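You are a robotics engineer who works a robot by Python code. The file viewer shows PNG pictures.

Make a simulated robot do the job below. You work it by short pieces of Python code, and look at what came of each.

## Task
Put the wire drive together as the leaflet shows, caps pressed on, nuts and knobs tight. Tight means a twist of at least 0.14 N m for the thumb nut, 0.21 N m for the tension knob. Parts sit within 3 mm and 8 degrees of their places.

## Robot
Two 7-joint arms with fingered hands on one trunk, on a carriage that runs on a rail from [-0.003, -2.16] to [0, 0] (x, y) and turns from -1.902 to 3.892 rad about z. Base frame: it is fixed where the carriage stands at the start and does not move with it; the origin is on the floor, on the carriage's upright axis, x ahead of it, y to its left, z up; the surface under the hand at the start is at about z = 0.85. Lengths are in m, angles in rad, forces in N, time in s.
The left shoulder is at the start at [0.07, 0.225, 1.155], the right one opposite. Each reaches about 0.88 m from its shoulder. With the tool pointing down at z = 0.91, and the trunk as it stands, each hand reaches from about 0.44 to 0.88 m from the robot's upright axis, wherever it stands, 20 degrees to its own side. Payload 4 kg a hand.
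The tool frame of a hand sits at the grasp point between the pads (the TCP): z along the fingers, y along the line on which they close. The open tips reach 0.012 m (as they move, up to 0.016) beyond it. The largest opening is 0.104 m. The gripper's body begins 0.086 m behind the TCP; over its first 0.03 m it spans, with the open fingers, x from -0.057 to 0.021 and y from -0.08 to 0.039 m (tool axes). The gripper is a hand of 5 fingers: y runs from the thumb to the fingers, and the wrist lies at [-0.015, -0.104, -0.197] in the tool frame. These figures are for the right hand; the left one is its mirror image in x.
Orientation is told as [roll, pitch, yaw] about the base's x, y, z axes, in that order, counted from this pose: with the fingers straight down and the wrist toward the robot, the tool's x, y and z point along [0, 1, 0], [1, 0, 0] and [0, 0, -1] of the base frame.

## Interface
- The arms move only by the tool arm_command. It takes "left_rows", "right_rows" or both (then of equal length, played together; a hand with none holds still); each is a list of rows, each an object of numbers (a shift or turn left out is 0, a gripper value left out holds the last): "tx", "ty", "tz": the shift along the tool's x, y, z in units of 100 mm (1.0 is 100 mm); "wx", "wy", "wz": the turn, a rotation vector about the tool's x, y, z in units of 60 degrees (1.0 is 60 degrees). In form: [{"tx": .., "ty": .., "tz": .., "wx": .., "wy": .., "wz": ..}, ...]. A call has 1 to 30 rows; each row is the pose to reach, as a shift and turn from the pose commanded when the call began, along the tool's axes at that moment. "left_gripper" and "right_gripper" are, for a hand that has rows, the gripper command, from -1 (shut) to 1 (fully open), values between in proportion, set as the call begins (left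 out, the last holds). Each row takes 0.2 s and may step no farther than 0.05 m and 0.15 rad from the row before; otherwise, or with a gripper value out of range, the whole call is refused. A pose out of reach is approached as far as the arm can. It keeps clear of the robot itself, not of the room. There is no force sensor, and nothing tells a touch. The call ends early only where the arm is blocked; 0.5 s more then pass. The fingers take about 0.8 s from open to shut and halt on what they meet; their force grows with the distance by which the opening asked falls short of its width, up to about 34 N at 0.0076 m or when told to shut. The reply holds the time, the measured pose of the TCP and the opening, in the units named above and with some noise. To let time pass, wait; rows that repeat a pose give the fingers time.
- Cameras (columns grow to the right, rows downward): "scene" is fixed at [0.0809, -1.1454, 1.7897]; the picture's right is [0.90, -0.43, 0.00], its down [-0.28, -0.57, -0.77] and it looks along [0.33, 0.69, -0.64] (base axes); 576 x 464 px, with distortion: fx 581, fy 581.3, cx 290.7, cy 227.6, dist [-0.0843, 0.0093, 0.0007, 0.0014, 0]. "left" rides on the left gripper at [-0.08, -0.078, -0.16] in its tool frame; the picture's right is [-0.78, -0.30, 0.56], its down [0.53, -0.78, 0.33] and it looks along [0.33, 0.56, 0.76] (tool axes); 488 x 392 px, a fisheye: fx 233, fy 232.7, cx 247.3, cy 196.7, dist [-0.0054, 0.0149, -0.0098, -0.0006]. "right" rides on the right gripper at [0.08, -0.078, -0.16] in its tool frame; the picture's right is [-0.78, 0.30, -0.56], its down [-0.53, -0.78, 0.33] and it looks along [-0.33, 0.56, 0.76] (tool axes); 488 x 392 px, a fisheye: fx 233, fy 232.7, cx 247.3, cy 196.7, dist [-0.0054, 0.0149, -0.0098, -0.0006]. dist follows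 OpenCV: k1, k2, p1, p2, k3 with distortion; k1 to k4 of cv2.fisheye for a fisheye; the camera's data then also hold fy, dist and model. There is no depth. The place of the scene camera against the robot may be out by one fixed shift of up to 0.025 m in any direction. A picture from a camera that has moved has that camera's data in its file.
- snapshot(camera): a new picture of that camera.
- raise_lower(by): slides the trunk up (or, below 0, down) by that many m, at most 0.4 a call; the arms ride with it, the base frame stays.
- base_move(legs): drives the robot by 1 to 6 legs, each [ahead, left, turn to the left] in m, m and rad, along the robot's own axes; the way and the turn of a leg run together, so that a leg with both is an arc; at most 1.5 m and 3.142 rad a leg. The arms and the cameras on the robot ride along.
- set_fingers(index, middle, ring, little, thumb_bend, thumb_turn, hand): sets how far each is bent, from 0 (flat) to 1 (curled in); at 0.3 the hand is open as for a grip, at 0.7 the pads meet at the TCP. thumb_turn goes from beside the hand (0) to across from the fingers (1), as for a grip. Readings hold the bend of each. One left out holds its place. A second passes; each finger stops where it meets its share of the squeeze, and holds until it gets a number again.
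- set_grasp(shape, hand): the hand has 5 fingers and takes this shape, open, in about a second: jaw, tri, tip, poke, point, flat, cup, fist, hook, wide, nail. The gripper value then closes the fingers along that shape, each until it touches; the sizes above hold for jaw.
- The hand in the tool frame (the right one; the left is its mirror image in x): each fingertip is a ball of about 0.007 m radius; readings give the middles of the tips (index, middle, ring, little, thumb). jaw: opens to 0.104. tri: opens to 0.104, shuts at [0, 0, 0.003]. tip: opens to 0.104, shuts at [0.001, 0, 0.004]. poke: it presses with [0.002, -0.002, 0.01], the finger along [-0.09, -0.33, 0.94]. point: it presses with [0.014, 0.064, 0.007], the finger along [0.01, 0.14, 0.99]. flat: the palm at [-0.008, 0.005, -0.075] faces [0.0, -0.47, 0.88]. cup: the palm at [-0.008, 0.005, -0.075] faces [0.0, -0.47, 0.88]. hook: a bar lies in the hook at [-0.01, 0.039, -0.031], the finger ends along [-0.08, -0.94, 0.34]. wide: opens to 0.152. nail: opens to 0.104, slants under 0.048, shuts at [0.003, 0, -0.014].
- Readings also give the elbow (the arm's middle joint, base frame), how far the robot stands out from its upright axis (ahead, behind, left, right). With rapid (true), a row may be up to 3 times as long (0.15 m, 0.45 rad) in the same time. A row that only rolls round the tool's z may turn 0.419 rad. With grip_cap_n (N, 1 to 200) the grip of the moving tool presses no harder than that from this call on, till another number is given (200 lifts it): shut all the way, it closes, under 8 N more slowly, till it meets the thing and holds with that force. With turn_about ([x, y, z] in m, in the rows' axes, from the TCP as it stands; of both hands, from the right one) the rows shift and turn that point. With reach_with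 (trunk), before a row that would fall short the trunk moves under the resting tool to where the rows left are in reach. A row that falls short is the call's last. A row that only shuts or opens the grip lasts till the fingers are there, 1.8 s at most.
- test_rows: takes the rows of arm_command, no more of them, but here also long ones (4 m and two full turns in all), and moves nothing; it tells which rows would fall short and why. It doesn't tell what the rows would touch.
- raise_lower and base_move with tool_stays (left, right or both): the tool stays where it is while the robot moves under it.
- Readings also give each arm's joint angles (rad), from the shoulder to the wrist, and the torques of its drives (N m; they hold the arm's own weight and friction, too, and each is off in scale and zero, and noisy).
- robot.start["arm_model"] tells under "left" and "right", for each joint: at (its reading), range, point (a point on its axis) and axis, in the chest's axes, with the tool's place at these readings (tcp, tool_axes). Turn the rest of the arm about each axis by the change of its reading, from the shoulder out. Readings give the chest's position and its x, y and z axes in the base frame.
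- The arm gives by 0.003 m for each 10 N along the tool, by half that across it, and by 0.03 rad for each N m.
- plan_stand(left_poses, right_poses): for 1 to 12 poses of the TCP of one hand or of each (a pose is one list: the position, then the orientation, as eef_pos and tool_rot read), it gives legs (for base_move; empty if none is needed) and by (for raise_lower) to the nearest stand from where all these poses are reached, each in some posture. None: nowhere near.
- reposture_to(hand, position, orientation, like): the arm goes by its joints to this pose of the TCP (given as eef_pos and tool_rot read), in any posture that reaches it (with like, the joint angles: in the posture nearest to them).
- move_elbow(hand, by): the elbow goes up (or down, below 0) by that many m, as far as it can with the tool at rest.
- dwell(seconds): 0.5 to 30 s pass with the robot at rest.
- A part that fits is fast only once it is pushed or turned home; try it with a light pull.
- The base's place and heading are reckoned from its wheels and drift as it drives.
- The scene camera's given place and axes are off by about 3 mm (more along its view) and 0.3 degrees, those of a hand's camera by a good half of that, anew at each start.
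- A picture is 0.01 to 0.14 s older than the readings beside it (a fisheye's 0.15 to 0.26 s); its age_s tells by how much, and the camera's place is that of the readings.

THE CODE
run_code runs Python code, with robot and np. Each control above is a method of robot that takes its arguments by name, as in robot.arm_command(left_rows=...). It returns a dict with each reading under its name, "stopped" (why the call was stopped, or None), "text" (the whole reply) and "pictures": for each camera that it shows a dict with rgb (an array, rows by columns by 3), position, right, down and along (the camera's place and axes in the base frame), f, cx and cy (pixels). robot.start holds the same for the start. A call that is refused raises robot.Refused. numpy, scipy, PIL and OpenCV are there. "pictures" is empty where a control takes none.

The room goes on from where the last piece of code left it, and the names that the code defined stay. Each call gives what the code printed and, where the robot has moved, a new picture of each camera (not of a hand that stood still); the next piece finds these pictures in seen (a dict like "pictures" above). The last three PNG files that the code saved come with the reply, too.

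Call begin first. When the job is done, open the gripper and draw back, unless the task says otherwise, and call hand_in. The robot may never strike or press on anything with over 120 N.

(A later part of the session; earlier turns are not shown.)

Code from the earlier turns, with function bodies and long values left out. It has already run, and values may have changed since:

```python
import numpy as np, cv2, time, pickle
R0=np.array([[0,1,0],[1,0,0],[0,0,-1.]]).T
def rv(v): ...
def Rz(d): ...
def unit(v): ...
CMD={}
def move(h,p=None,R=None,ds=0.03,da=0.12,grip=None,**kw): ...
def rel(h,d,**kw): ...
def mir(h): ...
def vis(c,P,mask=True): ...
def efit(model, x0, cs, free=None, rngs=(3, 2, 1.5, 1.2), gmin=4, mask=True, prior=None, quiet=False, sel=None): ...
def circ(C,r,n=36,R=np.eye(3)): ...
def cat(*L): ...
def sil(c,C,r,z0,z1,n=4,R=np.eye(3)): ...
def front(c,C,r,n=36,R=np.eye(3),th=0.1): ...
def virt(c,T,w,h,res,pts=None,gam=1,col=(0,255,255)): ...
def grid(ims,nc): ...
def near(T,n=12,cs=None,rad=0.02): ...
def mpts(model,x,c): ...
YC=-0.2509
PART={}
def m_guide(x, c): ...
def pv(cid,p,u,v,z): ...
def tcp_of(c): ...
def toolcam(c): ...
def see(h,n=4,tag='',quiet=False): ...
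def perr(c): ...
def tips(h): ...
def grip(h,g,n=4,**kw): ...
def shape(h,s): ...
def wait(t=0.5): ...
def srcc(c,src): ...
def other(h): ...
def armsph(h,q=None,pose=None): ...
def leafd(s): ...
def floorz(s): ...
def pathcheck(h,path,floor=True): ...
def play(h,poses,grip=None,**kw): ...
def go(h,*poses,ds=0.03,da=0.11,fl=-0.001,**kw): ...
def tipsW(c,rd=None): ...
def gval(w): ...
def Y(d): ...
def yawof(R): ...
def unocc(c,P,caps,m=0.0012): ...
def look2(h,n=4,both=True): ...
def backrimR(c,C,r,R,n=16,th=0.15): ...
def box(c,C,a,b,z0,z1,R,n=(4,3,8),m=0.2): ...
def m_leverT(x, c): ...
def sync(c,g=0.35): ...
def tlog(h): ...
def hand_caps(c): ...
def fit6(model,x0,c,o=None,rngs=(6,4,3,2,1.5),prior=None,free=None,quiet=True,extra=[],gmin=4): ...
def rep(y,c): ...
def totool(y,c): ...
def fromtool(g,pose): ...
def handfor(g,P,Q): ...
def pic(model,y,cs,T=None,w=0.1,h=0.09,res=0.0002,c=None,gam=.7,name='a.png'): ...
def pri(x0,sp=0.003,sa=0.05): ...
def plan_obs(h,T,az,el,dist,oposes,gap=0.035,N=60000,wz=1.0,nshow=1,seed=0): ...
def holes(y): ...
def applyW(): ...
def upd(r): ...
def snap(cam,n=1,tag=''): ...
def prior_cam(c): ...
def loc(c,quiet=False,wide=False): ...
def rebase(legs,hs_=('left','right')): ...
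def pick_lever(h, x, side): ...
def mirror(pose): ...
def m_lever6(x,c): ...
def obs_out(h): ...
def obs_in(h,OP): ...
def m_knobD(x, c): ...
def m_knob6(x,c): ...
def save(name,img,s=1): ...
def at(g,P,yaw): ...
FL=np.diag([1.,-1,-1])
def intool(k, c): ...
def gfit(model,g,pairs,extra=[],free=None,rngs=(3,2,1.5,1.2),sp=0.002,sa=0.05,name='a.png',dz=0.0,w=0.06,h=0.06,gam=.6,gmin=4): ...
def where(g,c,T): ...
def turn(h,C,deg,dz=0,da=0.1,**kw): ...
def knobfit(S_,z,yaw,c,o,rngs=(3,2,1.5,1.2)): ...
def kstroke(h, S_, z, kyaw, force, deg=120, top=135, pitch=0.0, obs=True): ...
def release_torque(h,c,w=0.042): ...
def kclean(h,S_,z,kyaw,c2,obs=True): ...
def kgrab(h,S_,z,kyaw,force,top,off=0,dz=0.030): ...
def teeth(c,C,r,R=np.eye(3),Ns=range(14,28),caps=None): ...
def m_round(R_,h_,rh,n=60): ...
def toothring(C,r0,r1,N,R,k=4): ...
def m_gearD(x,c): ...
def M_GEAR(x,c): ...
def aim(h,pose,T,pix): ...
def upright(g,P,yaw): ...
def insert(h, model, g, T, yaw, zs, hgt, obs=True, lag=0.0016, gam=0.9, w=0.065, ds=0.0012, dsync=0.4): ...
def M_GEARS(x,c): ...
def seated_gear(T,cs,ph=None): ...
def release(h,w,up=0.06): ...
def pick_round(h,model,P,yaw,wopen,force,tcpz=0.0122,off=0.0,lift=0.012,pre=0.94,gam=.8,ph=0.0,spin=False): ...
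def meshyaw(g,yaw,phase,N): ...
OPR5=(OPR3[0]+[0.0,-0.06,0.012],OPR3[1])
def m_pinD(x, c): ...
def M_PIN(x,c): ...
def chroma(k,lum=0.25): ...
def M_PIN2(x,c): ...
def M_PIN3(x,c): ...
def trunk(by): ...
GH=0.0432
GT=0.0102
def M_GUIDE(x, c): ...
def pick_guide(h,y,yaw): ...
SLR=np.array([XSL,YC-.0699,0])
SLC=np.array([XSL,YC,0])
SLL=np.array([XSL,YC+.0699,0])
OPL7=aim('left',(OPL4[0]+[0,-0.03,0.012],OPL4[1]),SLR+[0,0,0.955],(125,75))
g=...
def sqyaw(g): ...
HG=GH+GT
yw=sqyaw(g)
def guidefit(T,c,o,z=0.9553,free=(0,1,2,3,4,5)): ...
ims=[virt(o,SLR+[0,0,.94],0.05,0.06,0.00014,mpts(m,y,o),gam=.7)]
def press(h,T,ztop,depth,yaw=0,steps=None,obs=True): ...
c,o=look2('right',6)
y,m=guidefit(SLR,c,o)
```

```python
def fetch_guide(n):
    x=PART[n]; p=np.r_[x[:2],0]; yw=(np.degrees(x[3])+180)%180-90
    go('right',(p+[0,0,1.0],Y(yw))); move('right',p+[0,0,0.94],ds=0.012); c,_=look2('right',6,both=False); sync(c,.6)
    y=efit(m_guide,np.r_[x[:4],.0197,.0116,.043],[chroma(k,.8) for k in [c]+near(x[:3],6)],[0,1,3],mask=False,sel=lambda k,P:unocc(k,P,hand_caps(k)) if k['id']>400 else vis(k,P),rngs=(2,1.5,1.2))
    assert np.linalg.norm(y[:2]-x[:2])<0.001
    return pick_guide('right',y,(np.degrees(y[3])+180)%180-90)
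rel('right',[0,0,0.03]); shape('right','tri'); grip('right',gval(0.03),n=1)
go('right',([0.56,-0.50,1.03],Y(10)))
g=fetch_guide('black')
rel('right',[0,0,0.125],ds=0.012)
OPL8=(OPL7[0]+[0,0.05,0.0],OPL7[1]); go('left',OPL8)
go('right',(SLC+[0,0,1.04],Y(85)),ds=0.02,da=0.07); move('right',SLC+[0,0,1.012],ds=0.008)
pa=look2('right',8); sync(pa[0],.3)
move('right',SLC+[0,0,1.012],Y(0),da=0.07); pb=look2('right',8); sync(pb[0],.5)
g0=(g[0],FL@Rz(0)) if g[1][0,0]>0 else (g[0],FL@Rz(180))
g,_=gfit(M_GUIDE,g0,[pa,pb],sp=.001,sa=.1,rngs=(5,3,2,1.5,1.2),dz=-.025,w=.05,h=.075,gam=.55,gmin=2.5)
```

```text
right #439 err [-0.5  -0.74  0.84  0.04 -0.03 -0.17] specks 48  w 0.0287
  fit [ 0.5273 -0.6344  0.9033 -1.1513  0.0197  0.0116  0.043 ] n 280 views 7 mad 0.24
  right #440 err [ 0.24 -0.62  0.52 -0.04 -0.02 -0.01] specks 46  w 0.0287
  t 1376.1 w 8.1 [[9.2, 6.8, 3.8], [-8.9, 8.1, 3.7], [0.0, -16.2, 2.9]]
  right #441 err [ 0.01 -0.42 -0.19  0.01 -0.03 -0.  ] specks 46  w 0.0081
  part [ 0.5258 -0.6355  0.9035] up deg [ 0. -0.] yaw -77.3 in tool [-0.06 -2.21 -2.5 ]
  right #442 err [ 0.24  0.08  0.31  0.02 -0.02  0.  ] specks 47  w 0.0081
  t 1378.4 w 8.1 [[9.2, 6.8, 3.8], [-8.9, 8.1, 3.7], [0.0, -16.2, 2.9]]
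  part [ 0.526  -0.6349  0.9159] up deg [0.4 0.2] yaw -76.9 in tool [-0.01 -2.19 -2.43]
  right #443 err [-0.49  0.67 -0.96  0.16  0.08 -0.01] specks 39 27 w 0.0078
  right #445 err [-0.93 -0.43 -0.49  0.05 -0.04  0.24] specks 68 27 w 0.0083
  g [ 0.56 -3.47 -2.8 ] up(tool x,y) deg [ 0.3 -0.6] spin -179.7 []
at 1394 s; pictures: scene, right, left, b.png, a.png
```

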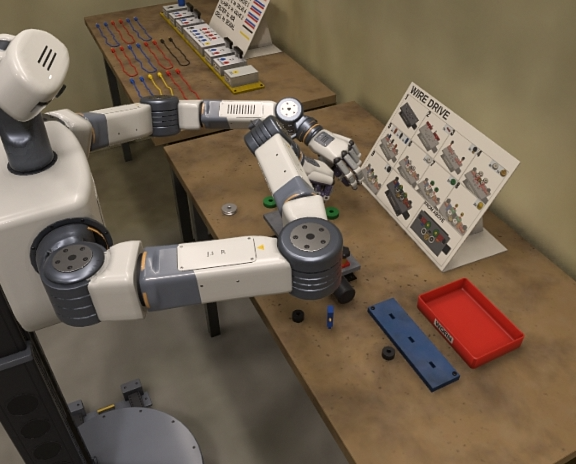

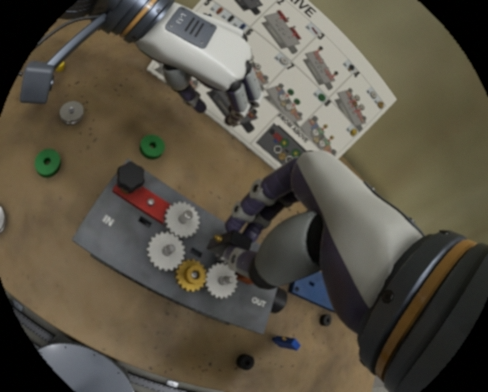

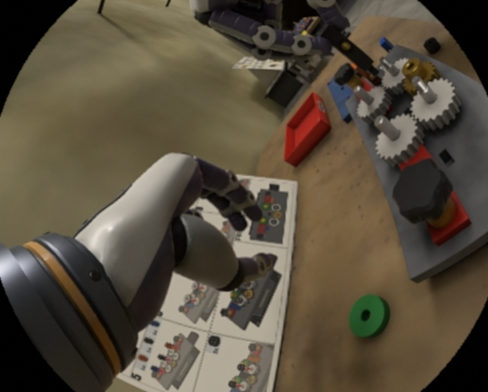

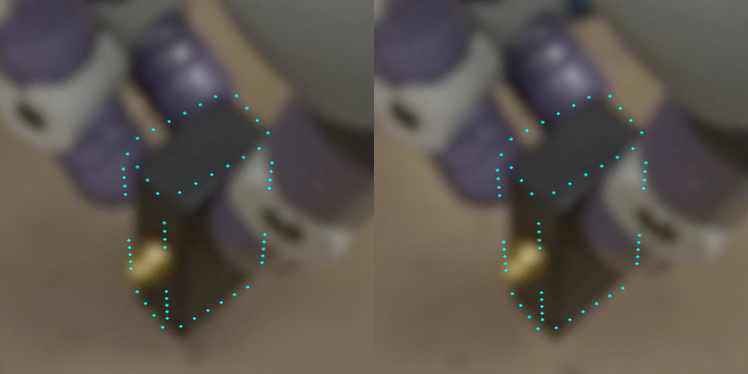

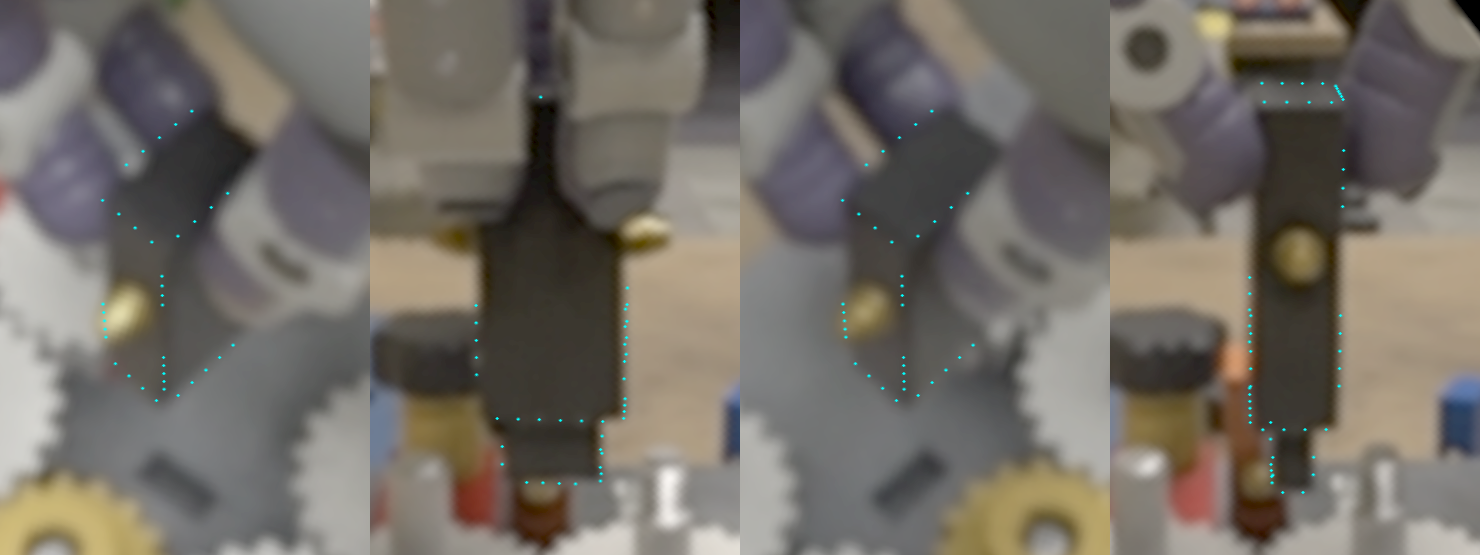

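```python
yw=sqyaw(g); print(yw)
move('right',*upright(g,SLC+[0,0,0.94+HG],yw),ds=0.006,da=0.02); pc=look2('right',8); sync(pc[0],.6)
g,_=gfit(M_GUIDE,g,[pa,pb,pc],sp=.001,sa=.1,rngs=(2,1.5,1.2),name=None,gmin=2.5)
yw=sqyaw(g)
move('right',*upright(g,SLC+[0,0,0.922+HG],yw),ds=0.004,da=0.02)
ok,y,c,o=insert('right',M_GUIDE,g,SLC,yw,(0.9165,),HG); sync(c,0.7)
ok,y,c,o=insert('right',M_GUIDE,g,SLC,yw,(0.914,),HG)
yy=fromtool(g,tcp_of(c)); pic(M_GUIDE,yy,[c,o],T=SLC+[0,0,.935],w=0.06,h=0.08,res=0.00012,c=c,gam=.55)
```

```text
0.2628233632435979
  right #447 err [-0.2  -0.51 -0.52 -0.06 -0.11  0.02] specks 72 26 w 0.0083
  g [ 0.96 -3.46 -2.48] up(tool x,y) deg [ 0.8 -0.5] spin -179.9 []
  right #449 err [ 0.    0.44 -0.32  0.09  0.18  0.23] specks 67 26 w 0.0083
   z 0.9165: underside 0.9160 dxy [0.94 0.35] tilt [-1.1 -0.3] yaw -87.5
  right #451 err [-0.25 -0.27 -0.17  0.11  0.22 -0.26] specks 67 25 w 0.0083
   z 0.9140: underside 0.9138 dxy [ 1.37 -0.4 ] tilt [-1.8 -0.1] yaw -87.8
at 1400 s; pictures: scene, right, a.png
```

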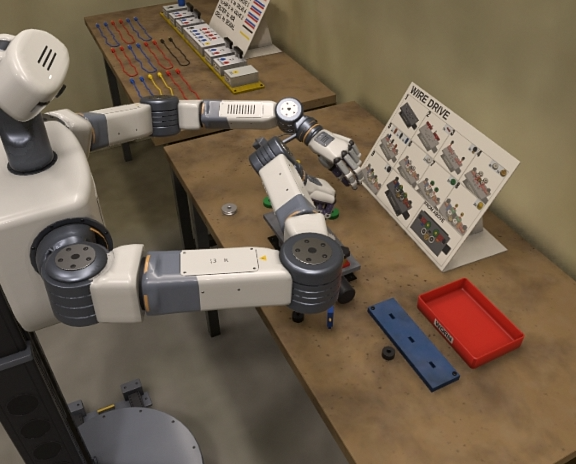

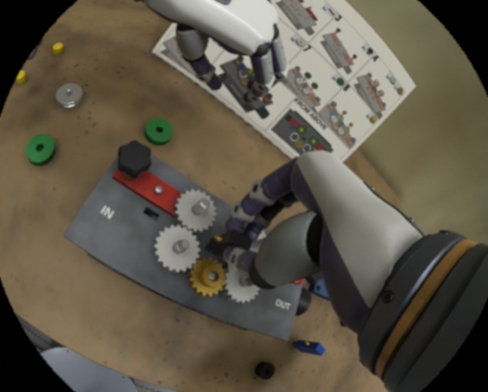

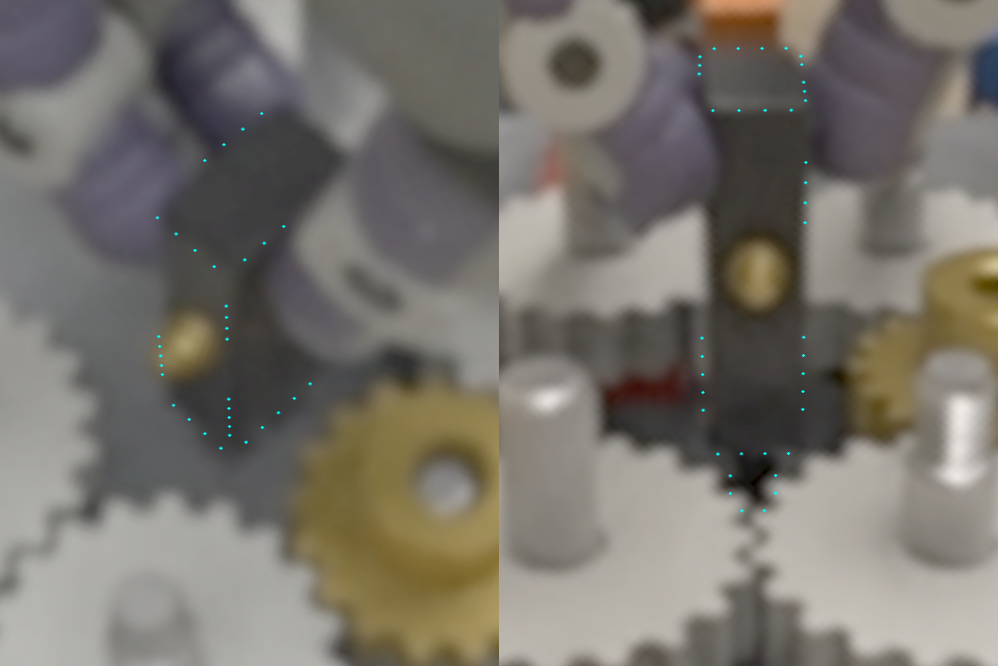

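```python
ok,y,c,o=insert('right',M_GUIDE,g,SLC+[0.0003,0.0001,0],yw,(0.9095,0.905,0.9012),HG,gam=.55,w=.08)
```

```text
right #453 err [-0.02  0.38 -0.4   0.06  0.18 -0.27] specks 66 26 w 0.0084
   z 0.9095: underside 0.9090 dxy [-1.34 -0.37] tilt [2.  0.3] yaw -88.7
  right #455 err [-0.2  -0.37  0.33  0.08  0.19 -0.27] specks 65 26 w 0.0078
   z 0.9050: underside 0.9054 dxy [-1.29 -1.04] tilt [1.8 0.7] yaw -89.0
  right #457 err [-0.21 -0.18  0.6   0.09  0.18 -0.27] specks 64 25 w 0.0078
   z 0.9012: underside 0.9041 dxy [-0.89 -1.05] tilt [1.5 5. ] yaw -89.2
   BLOCKED
at 1405 s; pictures: scene, right, a.png
```

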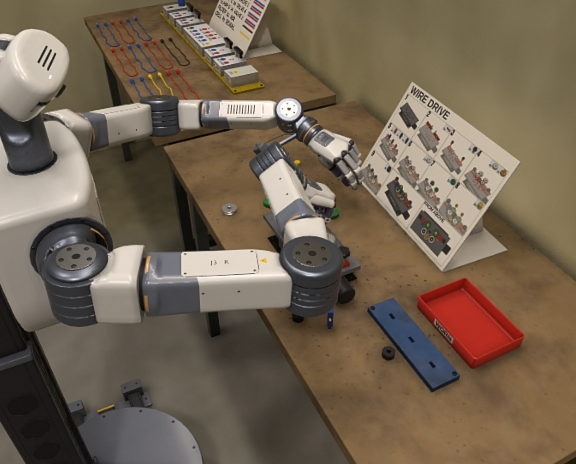

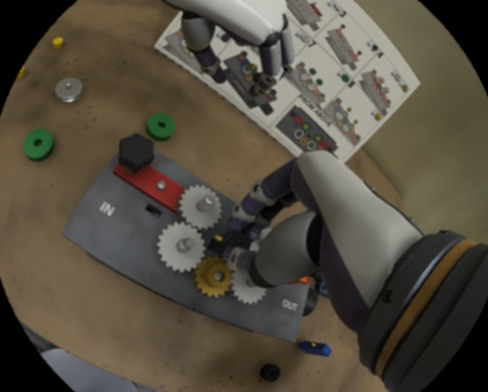

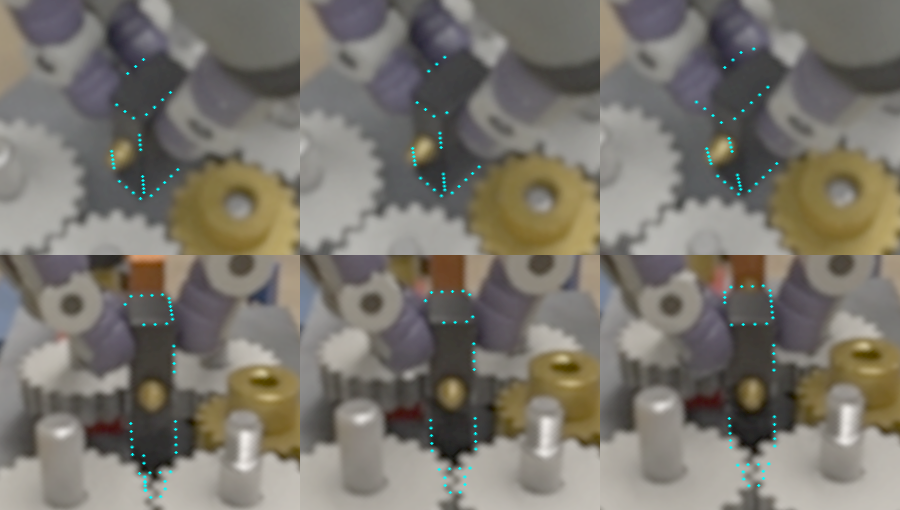

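```python
release('right',0.017,up=0.035); rel('right',[0,-0.02,0.01])
c,o=look2('right',8)
def guidefit(T,c,o,z=0.9553,free=(0,1,2,3,4,5),col=True):
    x0=np.r_[T[:2],z,0,0,np.pi/2]
    def m(x,k):
        P,Tn,v=M_GUIDE(x,k); return P,Tn,v&((P[:,2]>0.934)|(unit(k['position']-x[:3])[2]>.6))&(P[:,2]>0.912)
    f=(lambda k:chroma(k,.7)) if col else (lambda k:k)
    y=fit6(m,x0,f(c),f(o),free=list(free),prior=pri(x0,.002,.02),rngs=(2,1.5,1.2),gmin=2.5); Q=rv(y[3:])
    print('  guide top dxy',((y[:2]-T[:2])*1e3).round(2),'z %.4f'%y[2],'tilt',np.degrees(Q[:2,2]).round(1),'yaw %.1f'%np.degrees(np.arctan2(Q[1,0],Q[0,0]))); return y,m
y,m=guidefit(SLC,c,o,col=False)
pic(m,y,[c,o],T=SLC+[0,0,.94],w=0.06,h=0.07,res=0.00012,c=c,gam=.55)
```

```text
right #459 err [-0.66 -0.33  0.02  0.08  0.19 -0.27] specks 74 26 w 0.0167
  guide top dxy [ 0.41 -0.93] z 0.9543 tilt [-0.6  0.1] yaw 91.5
at 1410 s; pictures: scene, right, a.png
```

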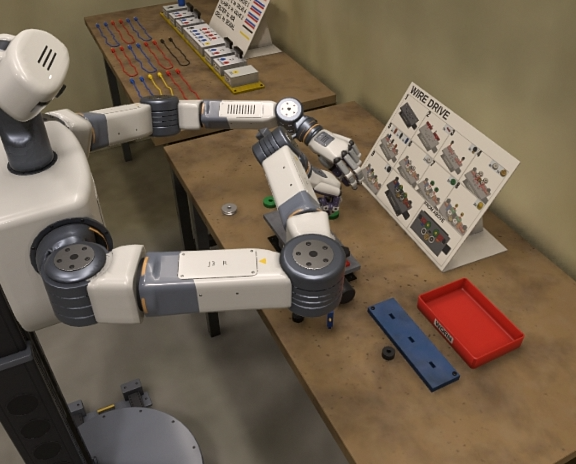

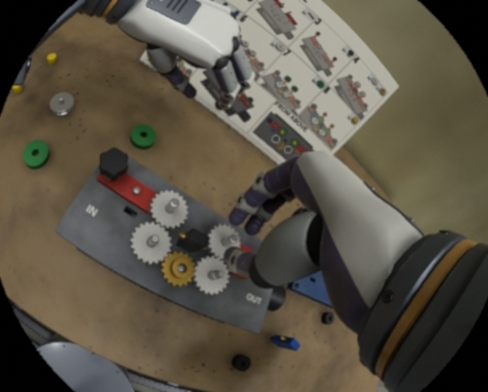

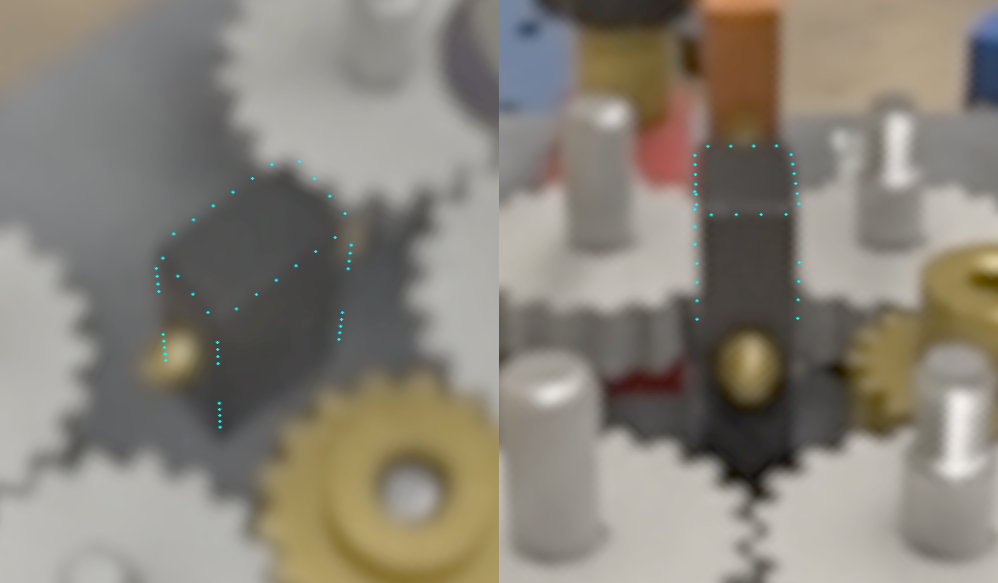

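```python
rel('right',[0,0,0.03]); grip('right',gval(0.03),n=1)
go('right',([0.53,-0.42,1.03],Y(-15)))
g=fetch_guide('blue')
rel('right',[0,0,0.13],ds=0.012)
OPL9=(OPL7[0]+[0,0.13,-0.005],OPL7[1]); go('left',OPL9)
go('right',(SLC+[0,0,1.045],Y(40)),(SLL+[0,0,1.04],Y(80)),ds=0.02,da=0.07); move('right',SLL+[0,0,1.018],ds=0.008)
pa=look2('right',8); sync(pa[0],.3)
move('right',SLL+[0,0,1.018],Y(0),da=0.07); pb=look2('right',8); sync(pb[0],.5)
g0=(g[0],FL@Rz(0)) if g[1][0,0]>0 else (g[0],FL@Rz(180))
g,_=gfit(M_GUIDE,g0,[(chroma(a,.6),chroma(b,.6)) for a,b in(pa,pb)],sp=.001,sa=.1,rngs=(5,3,2,1.5,1.2),dz=-.025,w=.05,h=.075,gam=.6)
```

```text
right #461 err [-1.02 -0.12  0.32 -0.02  0.05 -0.32] specks 41  w 0.0298
  fit [ 0.5068 -0.4566  0.9034  1.1188  0.0197  0.0116  0.043 ] n 283 views 7 mad 0.27
  right #462 err [-0.72 -0.1   0.62 -0.08  0.05 -0.14] specks 39  w 0.0298
  t 1423.3 w 6.7 [[9.1, 9.5, 3.5], [-8.8, 11.6, 4.1], [0.0, -13.2, 3.1]]
  right #463 err [ 0.19 -0.03  0.12 -0.02  0.05 -0.06] specks 33  w 0.0067
  part [ 0.5067 -0.4566  0.9035] up deg [0. 0.] yaw 67.9 in tool [-0.14 -0.91 -2.18]
  right #464 err [ 0.31 -0.06  0.21  0.01  0.04 -0.07] specks 34  w 0.0067
  t 1425.6 w 6.7 [[9.1, 9.5, 3.5], [-8.8, 11.6, 4.1], [0.1, -12.3, 3.8]]
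  part [ 0.5068 -0.4566  0.9155] up deg [0.3 0.5] yaw 67.4 in tool [-0.   -0.92 -2.1 ]
  right #465 err [-0.97  0.25 -0.13 -0.03 -0.17 -0.08] specks 35 30 w 0.0068
  right #467 err [-0.01 -0.32 -0.24 -0.14 -0.05  0.27] specks 65 32 w 0.0068
  g [ 0.66 -0.79 -2.95] up(tool x,y) deg [ 0.6 -0.3] spin -0.1 []
at 1442 s; pictures: scene, right, left, b.png, a.png
```

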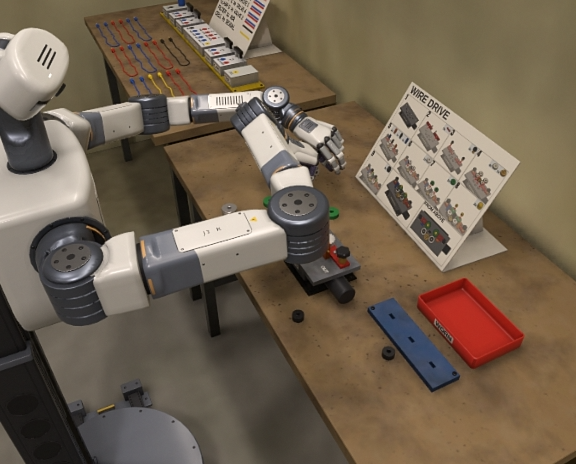

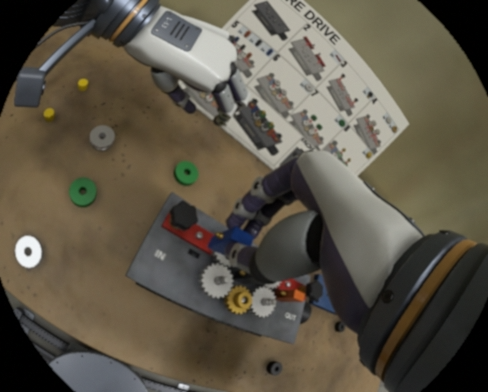

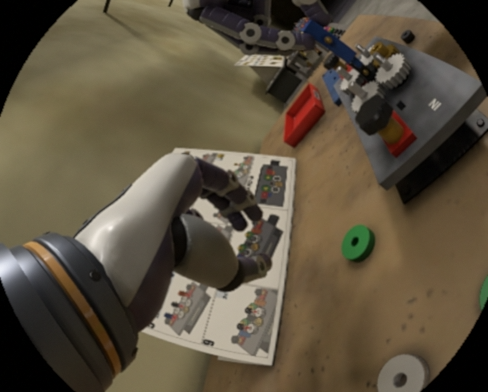

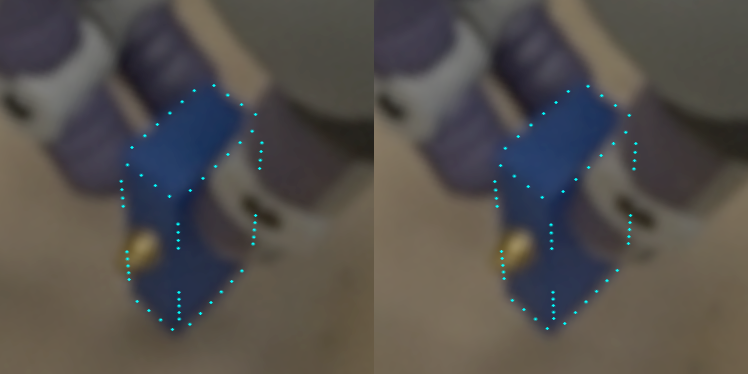

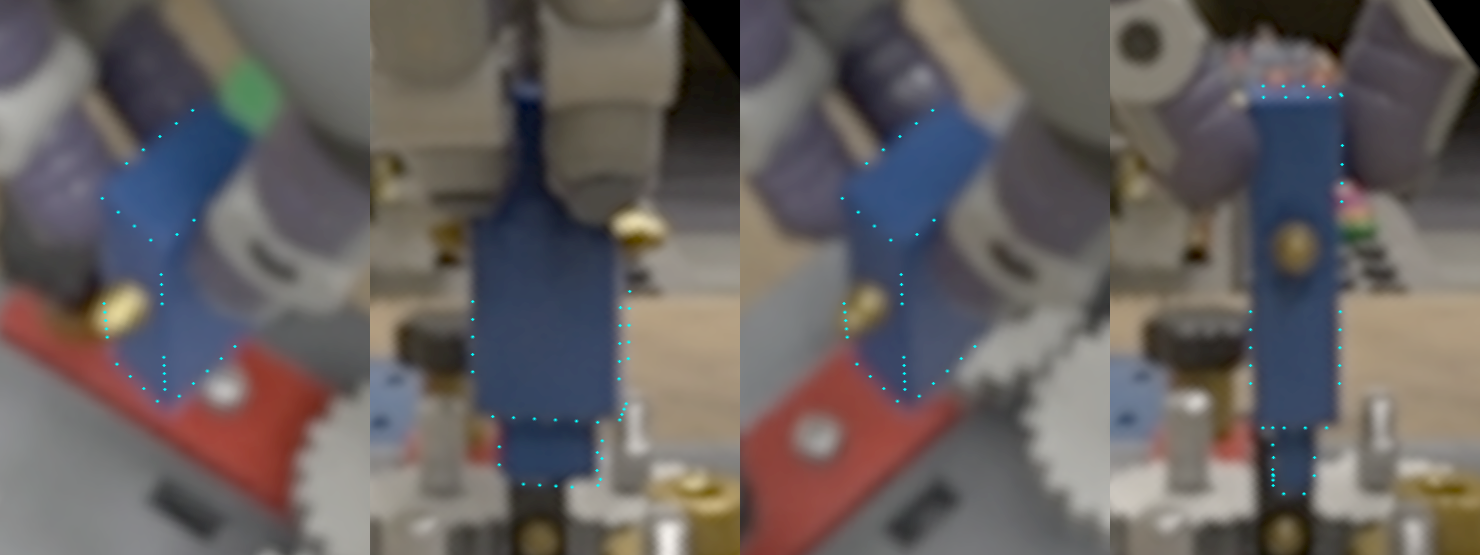

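```python
yw=sqyaw(g); print(yw)
move('right',*upright(g,SLL+[0,0,0.922+HG],yw),ds=0.006,da=0.02)
ok,y,c,o=insert('right',M_GUIDE,g,SLL,yw,(0.9165,),HG,col=True); sync(c,0.7)
ok,y,c,o=insert('right',M_GUIDE,g,SLL,yw,(0.914,0.909,0.905,0.9012),HG,col=True,gam=.6,w=.08,lag=.002)
```

```text
-0.10283345017337808
  right #469 err [ 0.43  0.05  0.19 -0.02 -0.17 -0.11] specks 65 30 w 0.0068
   z 0.9165: underside 0.9167 dxy [-0.44 -0.06] tilt [0.9 0.2] yaw 90.3
  right #471 err [-0.29 -0.68  0.39  0.18  0.26 -0.12] specks 65 32 w 0.0068
   z 0.9140: underside 0.9148 dxy [-1.46 -0.35] tilt [ 1.1 -0.1] yaw 90.1
  right #473 err [-0.24  0.45 -0.46  0.19  0.27 -0.11] specks 64 31 w 0.0068
   z 0.9090: underside 0.9087 dxy [-0.16 -0.19] tilt [-0.1  0.8] yaw 90.1
  right #475 err [-0.09 -0.01 -0.17  0.18  0.25 -0.11] specks 62 30 w 0.0068
   z 0.9050: underside 0.9049 dxy [-0.11 -0.34] tilt [0.2 0.3] yaw 90.0
  right #477 err [-0.04  0.27  0.69  0.22  0.24 -0.1 ] specks 62 31 w 0.0069
   z 0.9012: underside 0.9022 dxy [ 0.27 -1.63] tilt [-0.1  2. ] yaw 92.2
at 1453 s; pictures: scene, right, a.png
```

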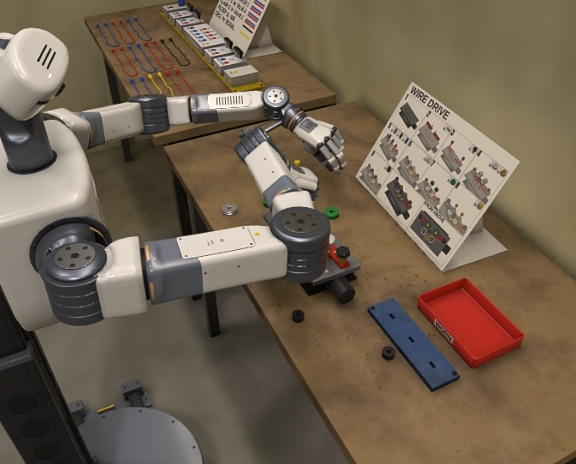

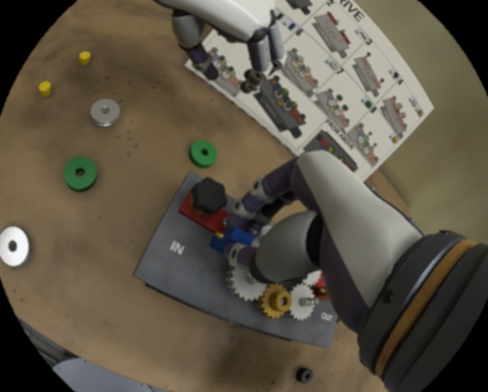

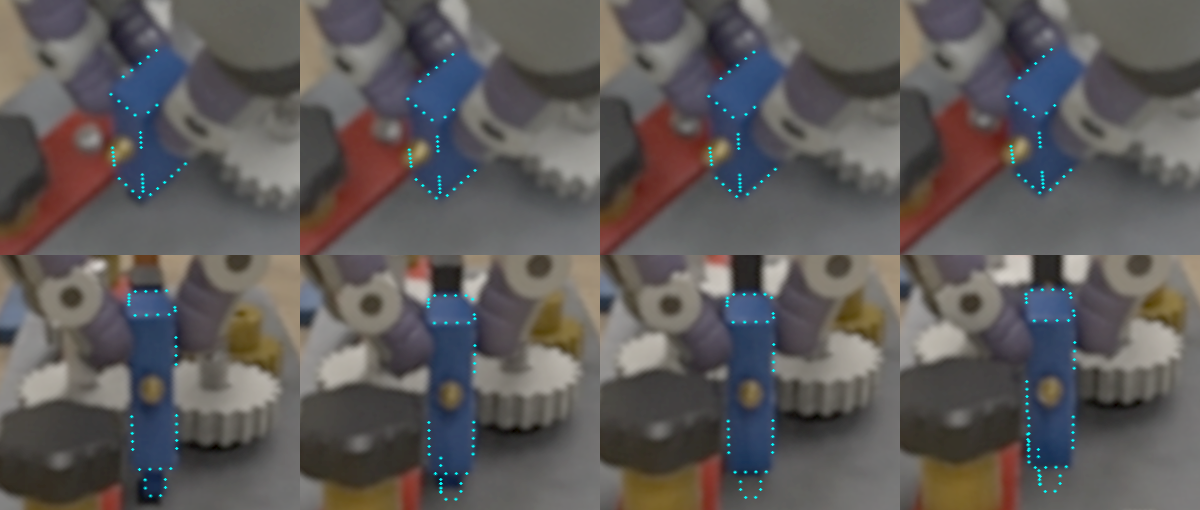

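```python
release('right',0.018,up=0.045)
c,o=look2('right',6); y,m=guidefit(SLL,c,o)
shape('right','poke')
def press(h,T,ztop,depth,yaw=0,steps=None,obs=True,ty=0.003):
    R=Y(yaw); tp_=R@(np.array([0.002,ty,0.0105])*mir(h))
    move(h,T+[0,0,ztop+0.006]-tp_,R,ds=0.006); c,o=look2(h,3,both=obs); sync(c,.6); e0=perr(c)*.4; ims=[]; out=[]
    for d in (steps or [0,depth/2,depth]):
        move(h,T+[0,0,ztop-d]-tp_,R,ds=0.001); wait(0.6); c=see(h,3,quiet=True); e=perr(c); t=tipsW(c)[0]
        print('   cmd depth %.1f: hand err'%(d*1e3),e[:3].round(2),'force~%.0f N'%((e[2]-e0[2])/0.3),'tip',((t-T)*1e3-[0,0,ztop*1e3]).round(1),(tips(h)[0]*1e3).round(1))
        if obs: o=see(other(h),3,quiet=True); ims.append(virt(o,T+[0,0,ztop],0.05,0.05,0.00018,gam=.7))
    if obs: save('b.png',grid(ims,len(ims)))
    move(h,T+[0,0,ztop+0.01]-tp_,R,ds=0.003); rel(h,[0,0,0.025],ds=0.01)
press('right',SLL,0.955,0.005,steps=[0.002,0.005])
move('right',SLC+[0,0,CMD['right'][0][2]])
press('right',SLC,0.955,0.005,steps=[0.002,0.005])
rel('right',[0,0,0.02]); shape('right','tri'); go('right',([0.60,-0.34,1.02],R0))
c,o=look2('right',6)
y,m=guidefit(SLL,c,o); y,m=guidefit(SLC,c,o,col=False)
save('a.png',virt(c,SLC+[0,0,.93],0.28,0.12,0.0002,gam=.8))
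```

```text
right #479 err [-0.43 -0.1   0.57  0.19  0.27 -0.11] specks 69 30 w 0.0179
  guide top dxy [-0.27  0.82] z 0.9557 tilt [-0.5  1. ] yaw 89.4
  right #481 err [ 0.16  0.01  0.02  0.09  0.42 -0.21] specks 65 29 w 0.0
   cmd depth 2.0: hand err [0.33 0.14 3.24] force~11 N tip [-1.9  0.3  8.1] [2.2 0.8 3.6]
  OFF right [0.2 0.1 5.8] deg 0.6
   cmd depth 5.0: hand err [0.4  0.1  6.12] force~20 N tip [-1.8  0.3  8. ] [2.2 0.8 3.6]
  right #487 err [-0.05 -0.2  -0.51 -0.12 -0.1   0.29] specks 69 31 w 0.0
   cmd depth 2.0: hand err [-0.01  0.26  3.36] force~12 N tip [-3.2  0.2  9.5] [ 1.9 -0.2  2.4]
  OFF right [0.  0.1 6.1] deg 0.4
   cmd depth 5.0: hand err [0.31 0.43 6.01] force~21 N tip [-2.9  0.3  9.1] [ 1.9 -0.2  2.4]
  right #493 err [-0.41  0.42  0.13  0.11  0.18 -0.2 ] specks 90 31 w 0.0965
  guide top dxy [ 0.08 -0.01] z 0.9555 tilt [-0.2 -0.1] yaw 89.2
  guide top dxy [ 0.2  -0.37] z 0.9550 tilt [-0.1  0.1] yaw 90.0
at 1482 s; pictures: scene, right, b.png, a.png
```

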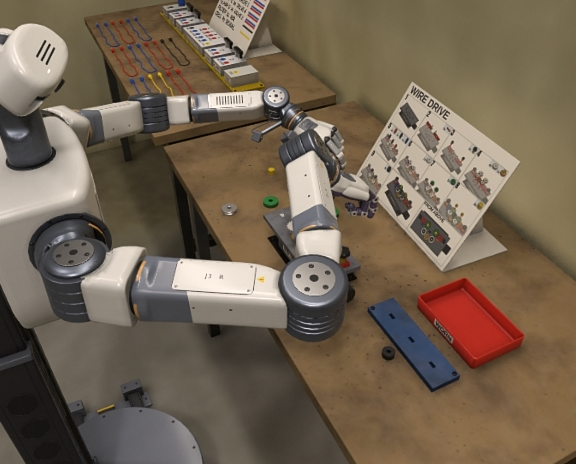

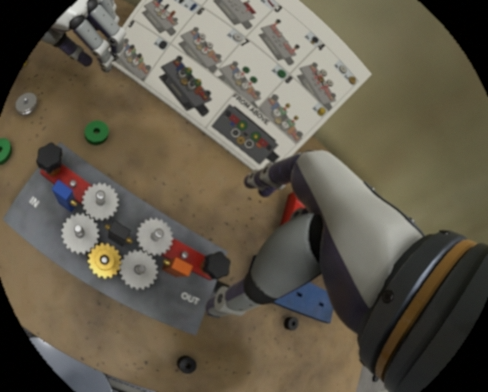

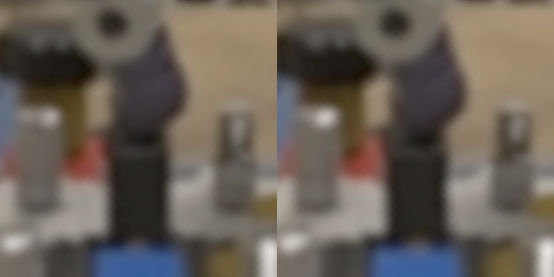

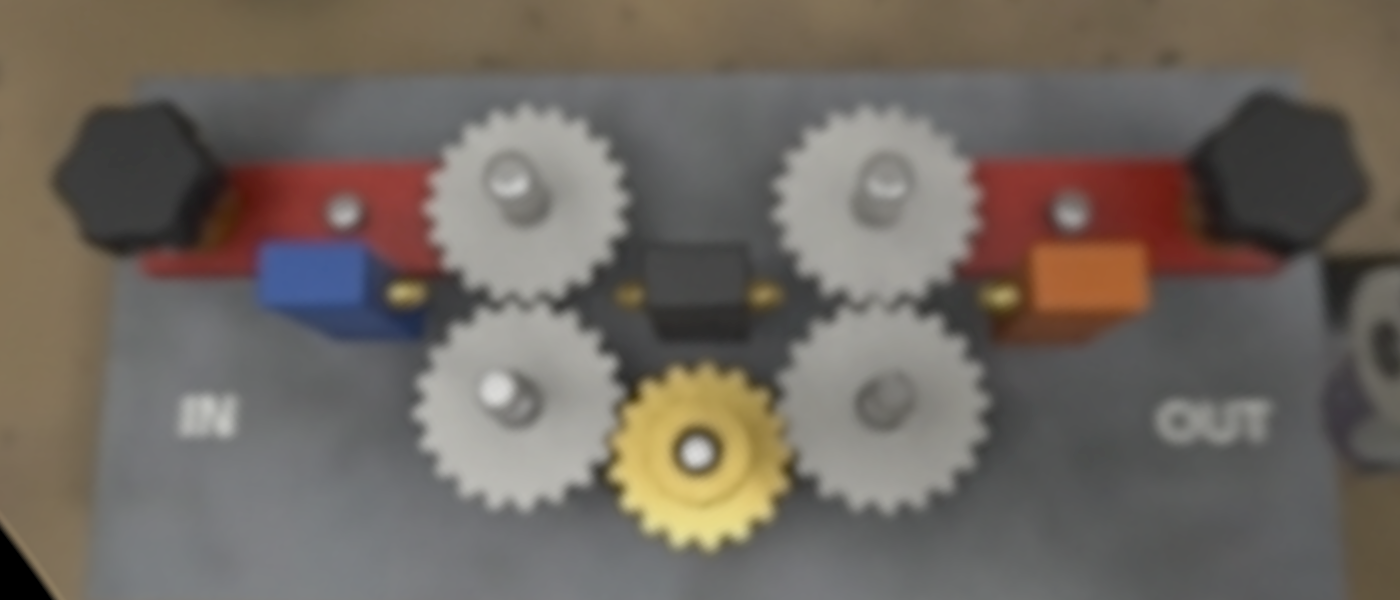

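```python
def m_roll(R_,h_,rh):
    def m(x,c):
        R=rv(x[3:6]); C=x[:3]; el=unit(c['position']-C)@R[:,2]; B=front(c,C-R[:,2]*h_,R_,40,R,th=0.3); S_=sil(c,C,R_,-h_,0,4,R)
        return cat(circ(C,R_,60,R)[:2],circ(C,rh,36,R)[:2]+(np.full(36,el>0.42),),B,(S_[0],S_[1],S_[2]&(el<.6)))
    return m
def nohole(m):
    def f(x,c):
        P,T,v=m(x,c); v=v.copy(); v[60:96]=False; return P,T,v
    return f
M_ST=m_roll(0.0198,0.0117,0.0053); M_GR=m_roll(0.0196,0.0114,0.0052)
SHL=np.array([0.5492,YC+.0359,0]); SHR=np.array([0.5491,YC-.0357,0]); LPL=np.array([0.5901,-0.2150,0]); LPR=np.array([0.5898,-0.2865,0])
grip('right',gval(0.04),n=1); go('right',([0.60,-0.58,1.08],R0))
go('left',(CMD['left'][0]+[0,0.03,0.06],CMD['left'][1]),([0.62,0.03,1.04],R0))
g,c=pick_round('left',M_ST,PART['steel1'],0,0.054,9)
rel('left',[0,0,0.13],ds=0.01)
go('left',(SHL+[0,0,1.005],Y(0)),ds=0.02,da=0.07); move('left',SHL+[0,0,0.982],ds=0.008)
OPR7=aim('right',(OPR5[0]+[-0.02,0.02,0.003],OPR5[1]),SHL+[0,0,0.955],(120,70)); obs_in('right',OPR7)
p1=look2('left',6); sync(p1[0],0.5)
g1,_=gfit(M_ST,g,[p1],sp=.0007,sa=.04,rngs=(3,2,1.5,1.2),name=None)
pic(M_ST,fromtool(g1,tcp_of(p1[0])),p1,w=0.07,h=0.06,res=0.00014,c=p1[0],gam=.8)
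```

```text
left #495 err [-0.15  0.59  0.21  0.12 -0.11  0.03] specks 44  w 0.052
  found [-0.1101 -0.1386]
  t 1501.6 w 33.6 [[-9.2, 22.1, 3.7], [9.3, 24.6, 4.1], [1.0, -24.2, 2.9]]
  left #496 err [ 0.2  -0.32  0.44  0.01 -0.1  -0.  ] specks 32  w 0.0338
  part [0.6618 0.0152 0.8617] up deg [0. 0.] yaw 0.0 in tool [0.56 1.21 1.08]
  left #497 err [ 0.11 -0.31  0.22  0.01 -0.03 -0.  ] specks 34  w 0.0336
  t 1504.3 w 33.6 [[-9.2, 22.1, 3.7], [9.3, 24.6, 4.1], [1.0, -24.6, 1.4]]
  part [0.6614 0.0155 0.8735] up deg [0.1 0. ] yaw 0.0 in tool [0.87 0.91 1.08]
  left #498 err [ 0.13  0.44 -0.05  0.1  -0.15  0.04] specks 56 30 w 0.0331
  g [0.68 0.84 1.64] up(tool x,y) deg [-1.3 -0.4] spin 89.2 []
at 1517 s; pictures: scene, right, left, b.png, a.png
```

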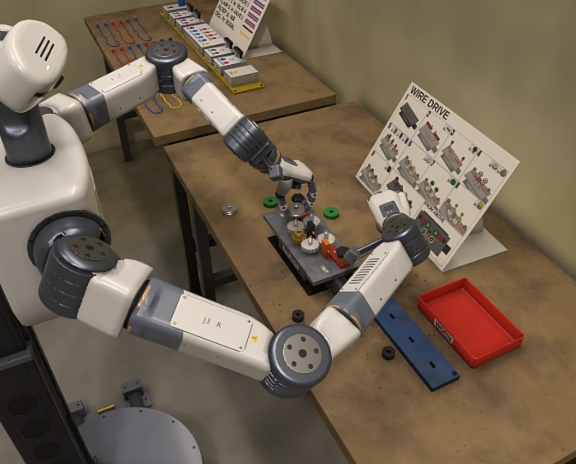

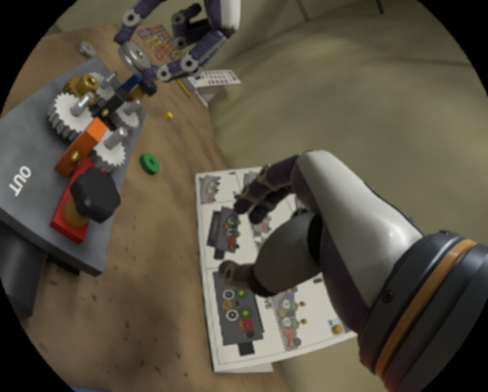

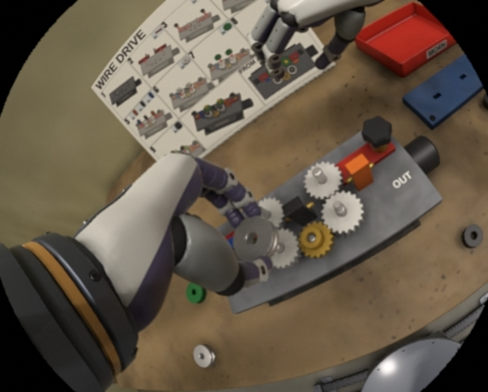

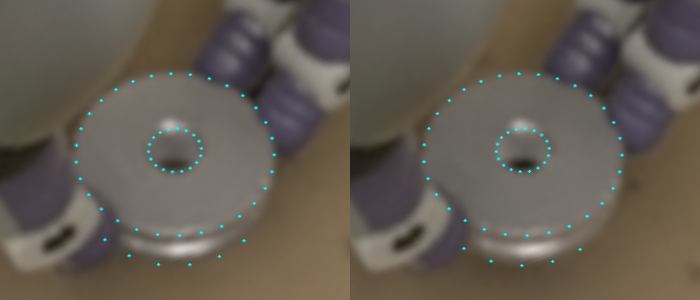

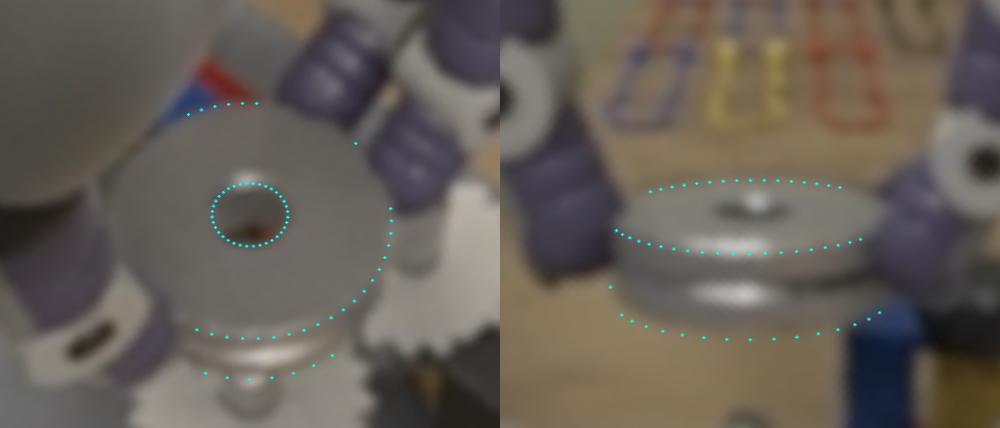

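```python
g=((g[0]+g1[0])/2,g1[1])
ok,y,c,o=insert('left',M_ST,g,SHL,0,(0.960,),0.0117,ds=.004); sync(c,.6)
ok,y,c,o=insert('left',nohole(M_ST),g,SHL,0,(0.953,0.946,0.940,0.9355),0.0117,gam=.8,w=.08)
```

```text
left #500 err [ 0.09 -0.31  0.49  0.04  0.15  0.05] specks 60 31 w 0.0322
   z 0.9600: underside 0.9601 dxy [ 0.01 -0.21] tilt [-0.2 -0.1] yaw 0.9
  left #502 err [0.22 0.09 0.38 0.03 0.14 0.05] specks 57 29 w 0.0325
   z 0.9530: underside 0.9532 dxy [0.04 0.35] tilt [-0.2 -0.3] yaw 0.8
  left #504 err [-0.37  0.06 -0.54  0.04  0.16  0.04] specks 57 29 w 0.0329
   z 0.9460: underside 0.9454 dxy [-0.62 -0.66] tilt [-0.5 -0.9] yaw 0.7
  left #506 err [-0.01  0.11  0.28  0.04  0.13  0.04] specks 56 28 w 0.0329
   z 0.9400: underside 0.9401 dxy [-0.03 -0.27] tilt [-0.2 -1.2] yaw 0.8
  left #508 err [ 0.12  0.12  1.52  0.04 -0.1   0.17] specks 51 29 w 0.033
   z 0.9355: underside 0.9369 dxy [ 0.32 -0.15] tilt [-1.1 -1.2] yaw 0.8
at 1527 s; pictures: scene, left, a.png
```

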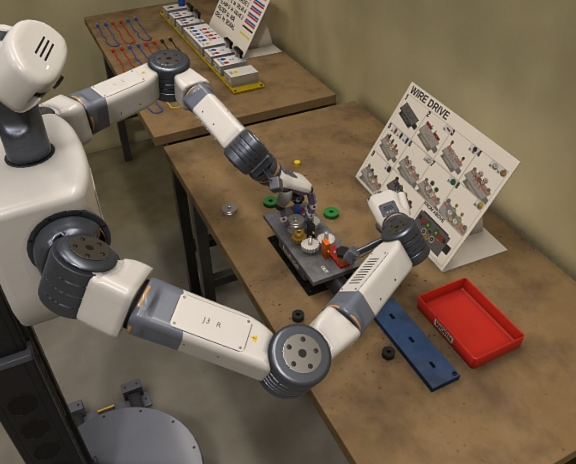

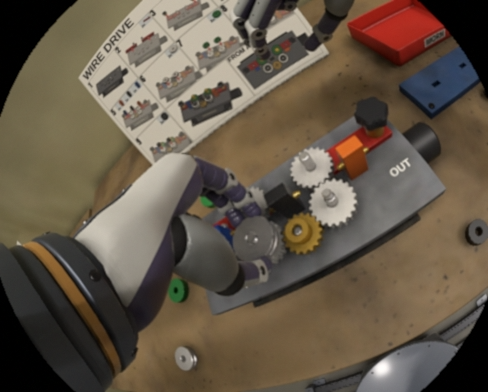

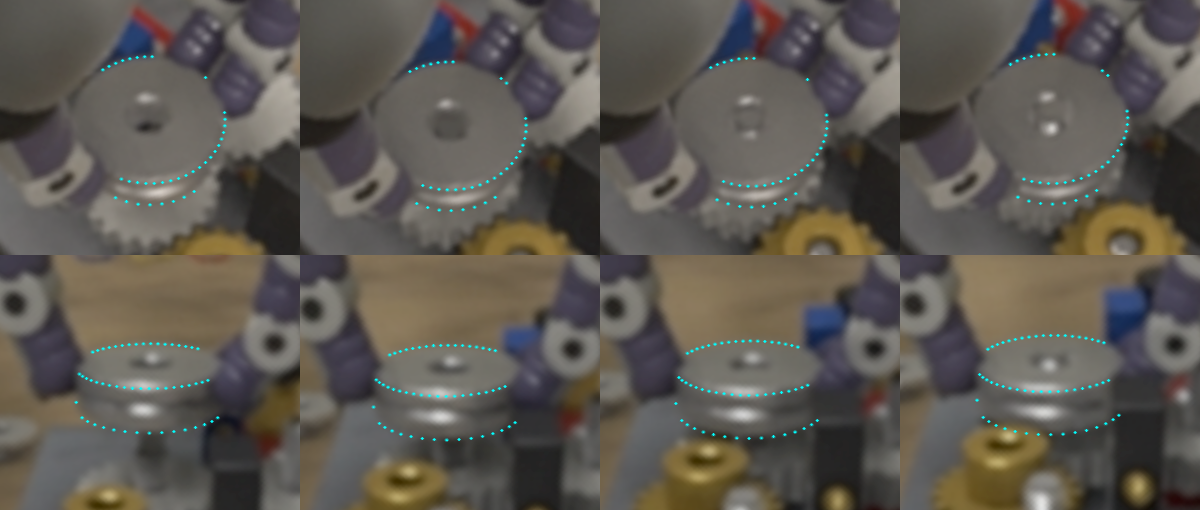

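```python
rel('left',[0,0,0.003],ds=0.001); wait(0.5)
release('left',0.042); go('left',([0.58,-0.14,1.02],R0))
c,o=look2('left',6); sync(c)
def seated(model,T,z,c,o,col=False,gam=.8):
    f=(lambda k:chroma(k,.6)) if col else (lambda k:k)
    def m(x,k):
        P,Tn,v=model(x,k); v=v.copy(); v[60:]=False; return P,Tn,v
    y=fit6(m,np.r_[T[:2],z,0,0,0],f(c),f(o),free=[0,1,2],rngs=(3,2,1.5,1.2)); print('  seated dxy',((y[:2]-T[:2])*1e3).round(2),'top %.4f'%y[2])
    pic(m,y,[c,o],w=0.08,h=0.06,res=0.00014,c=c,gam=gam); return y
y=seated(M_ST,SHL,0.9417,c,o)
```

```text
left #510 err [-1.23  0.9  -0.61 -0.12 -0.04  0.04] specks 58 29 w 0.0415
  seated dxy [0.87 0.52] top 0.9411
at 1534 s; pictures: scene, left, a.png
```

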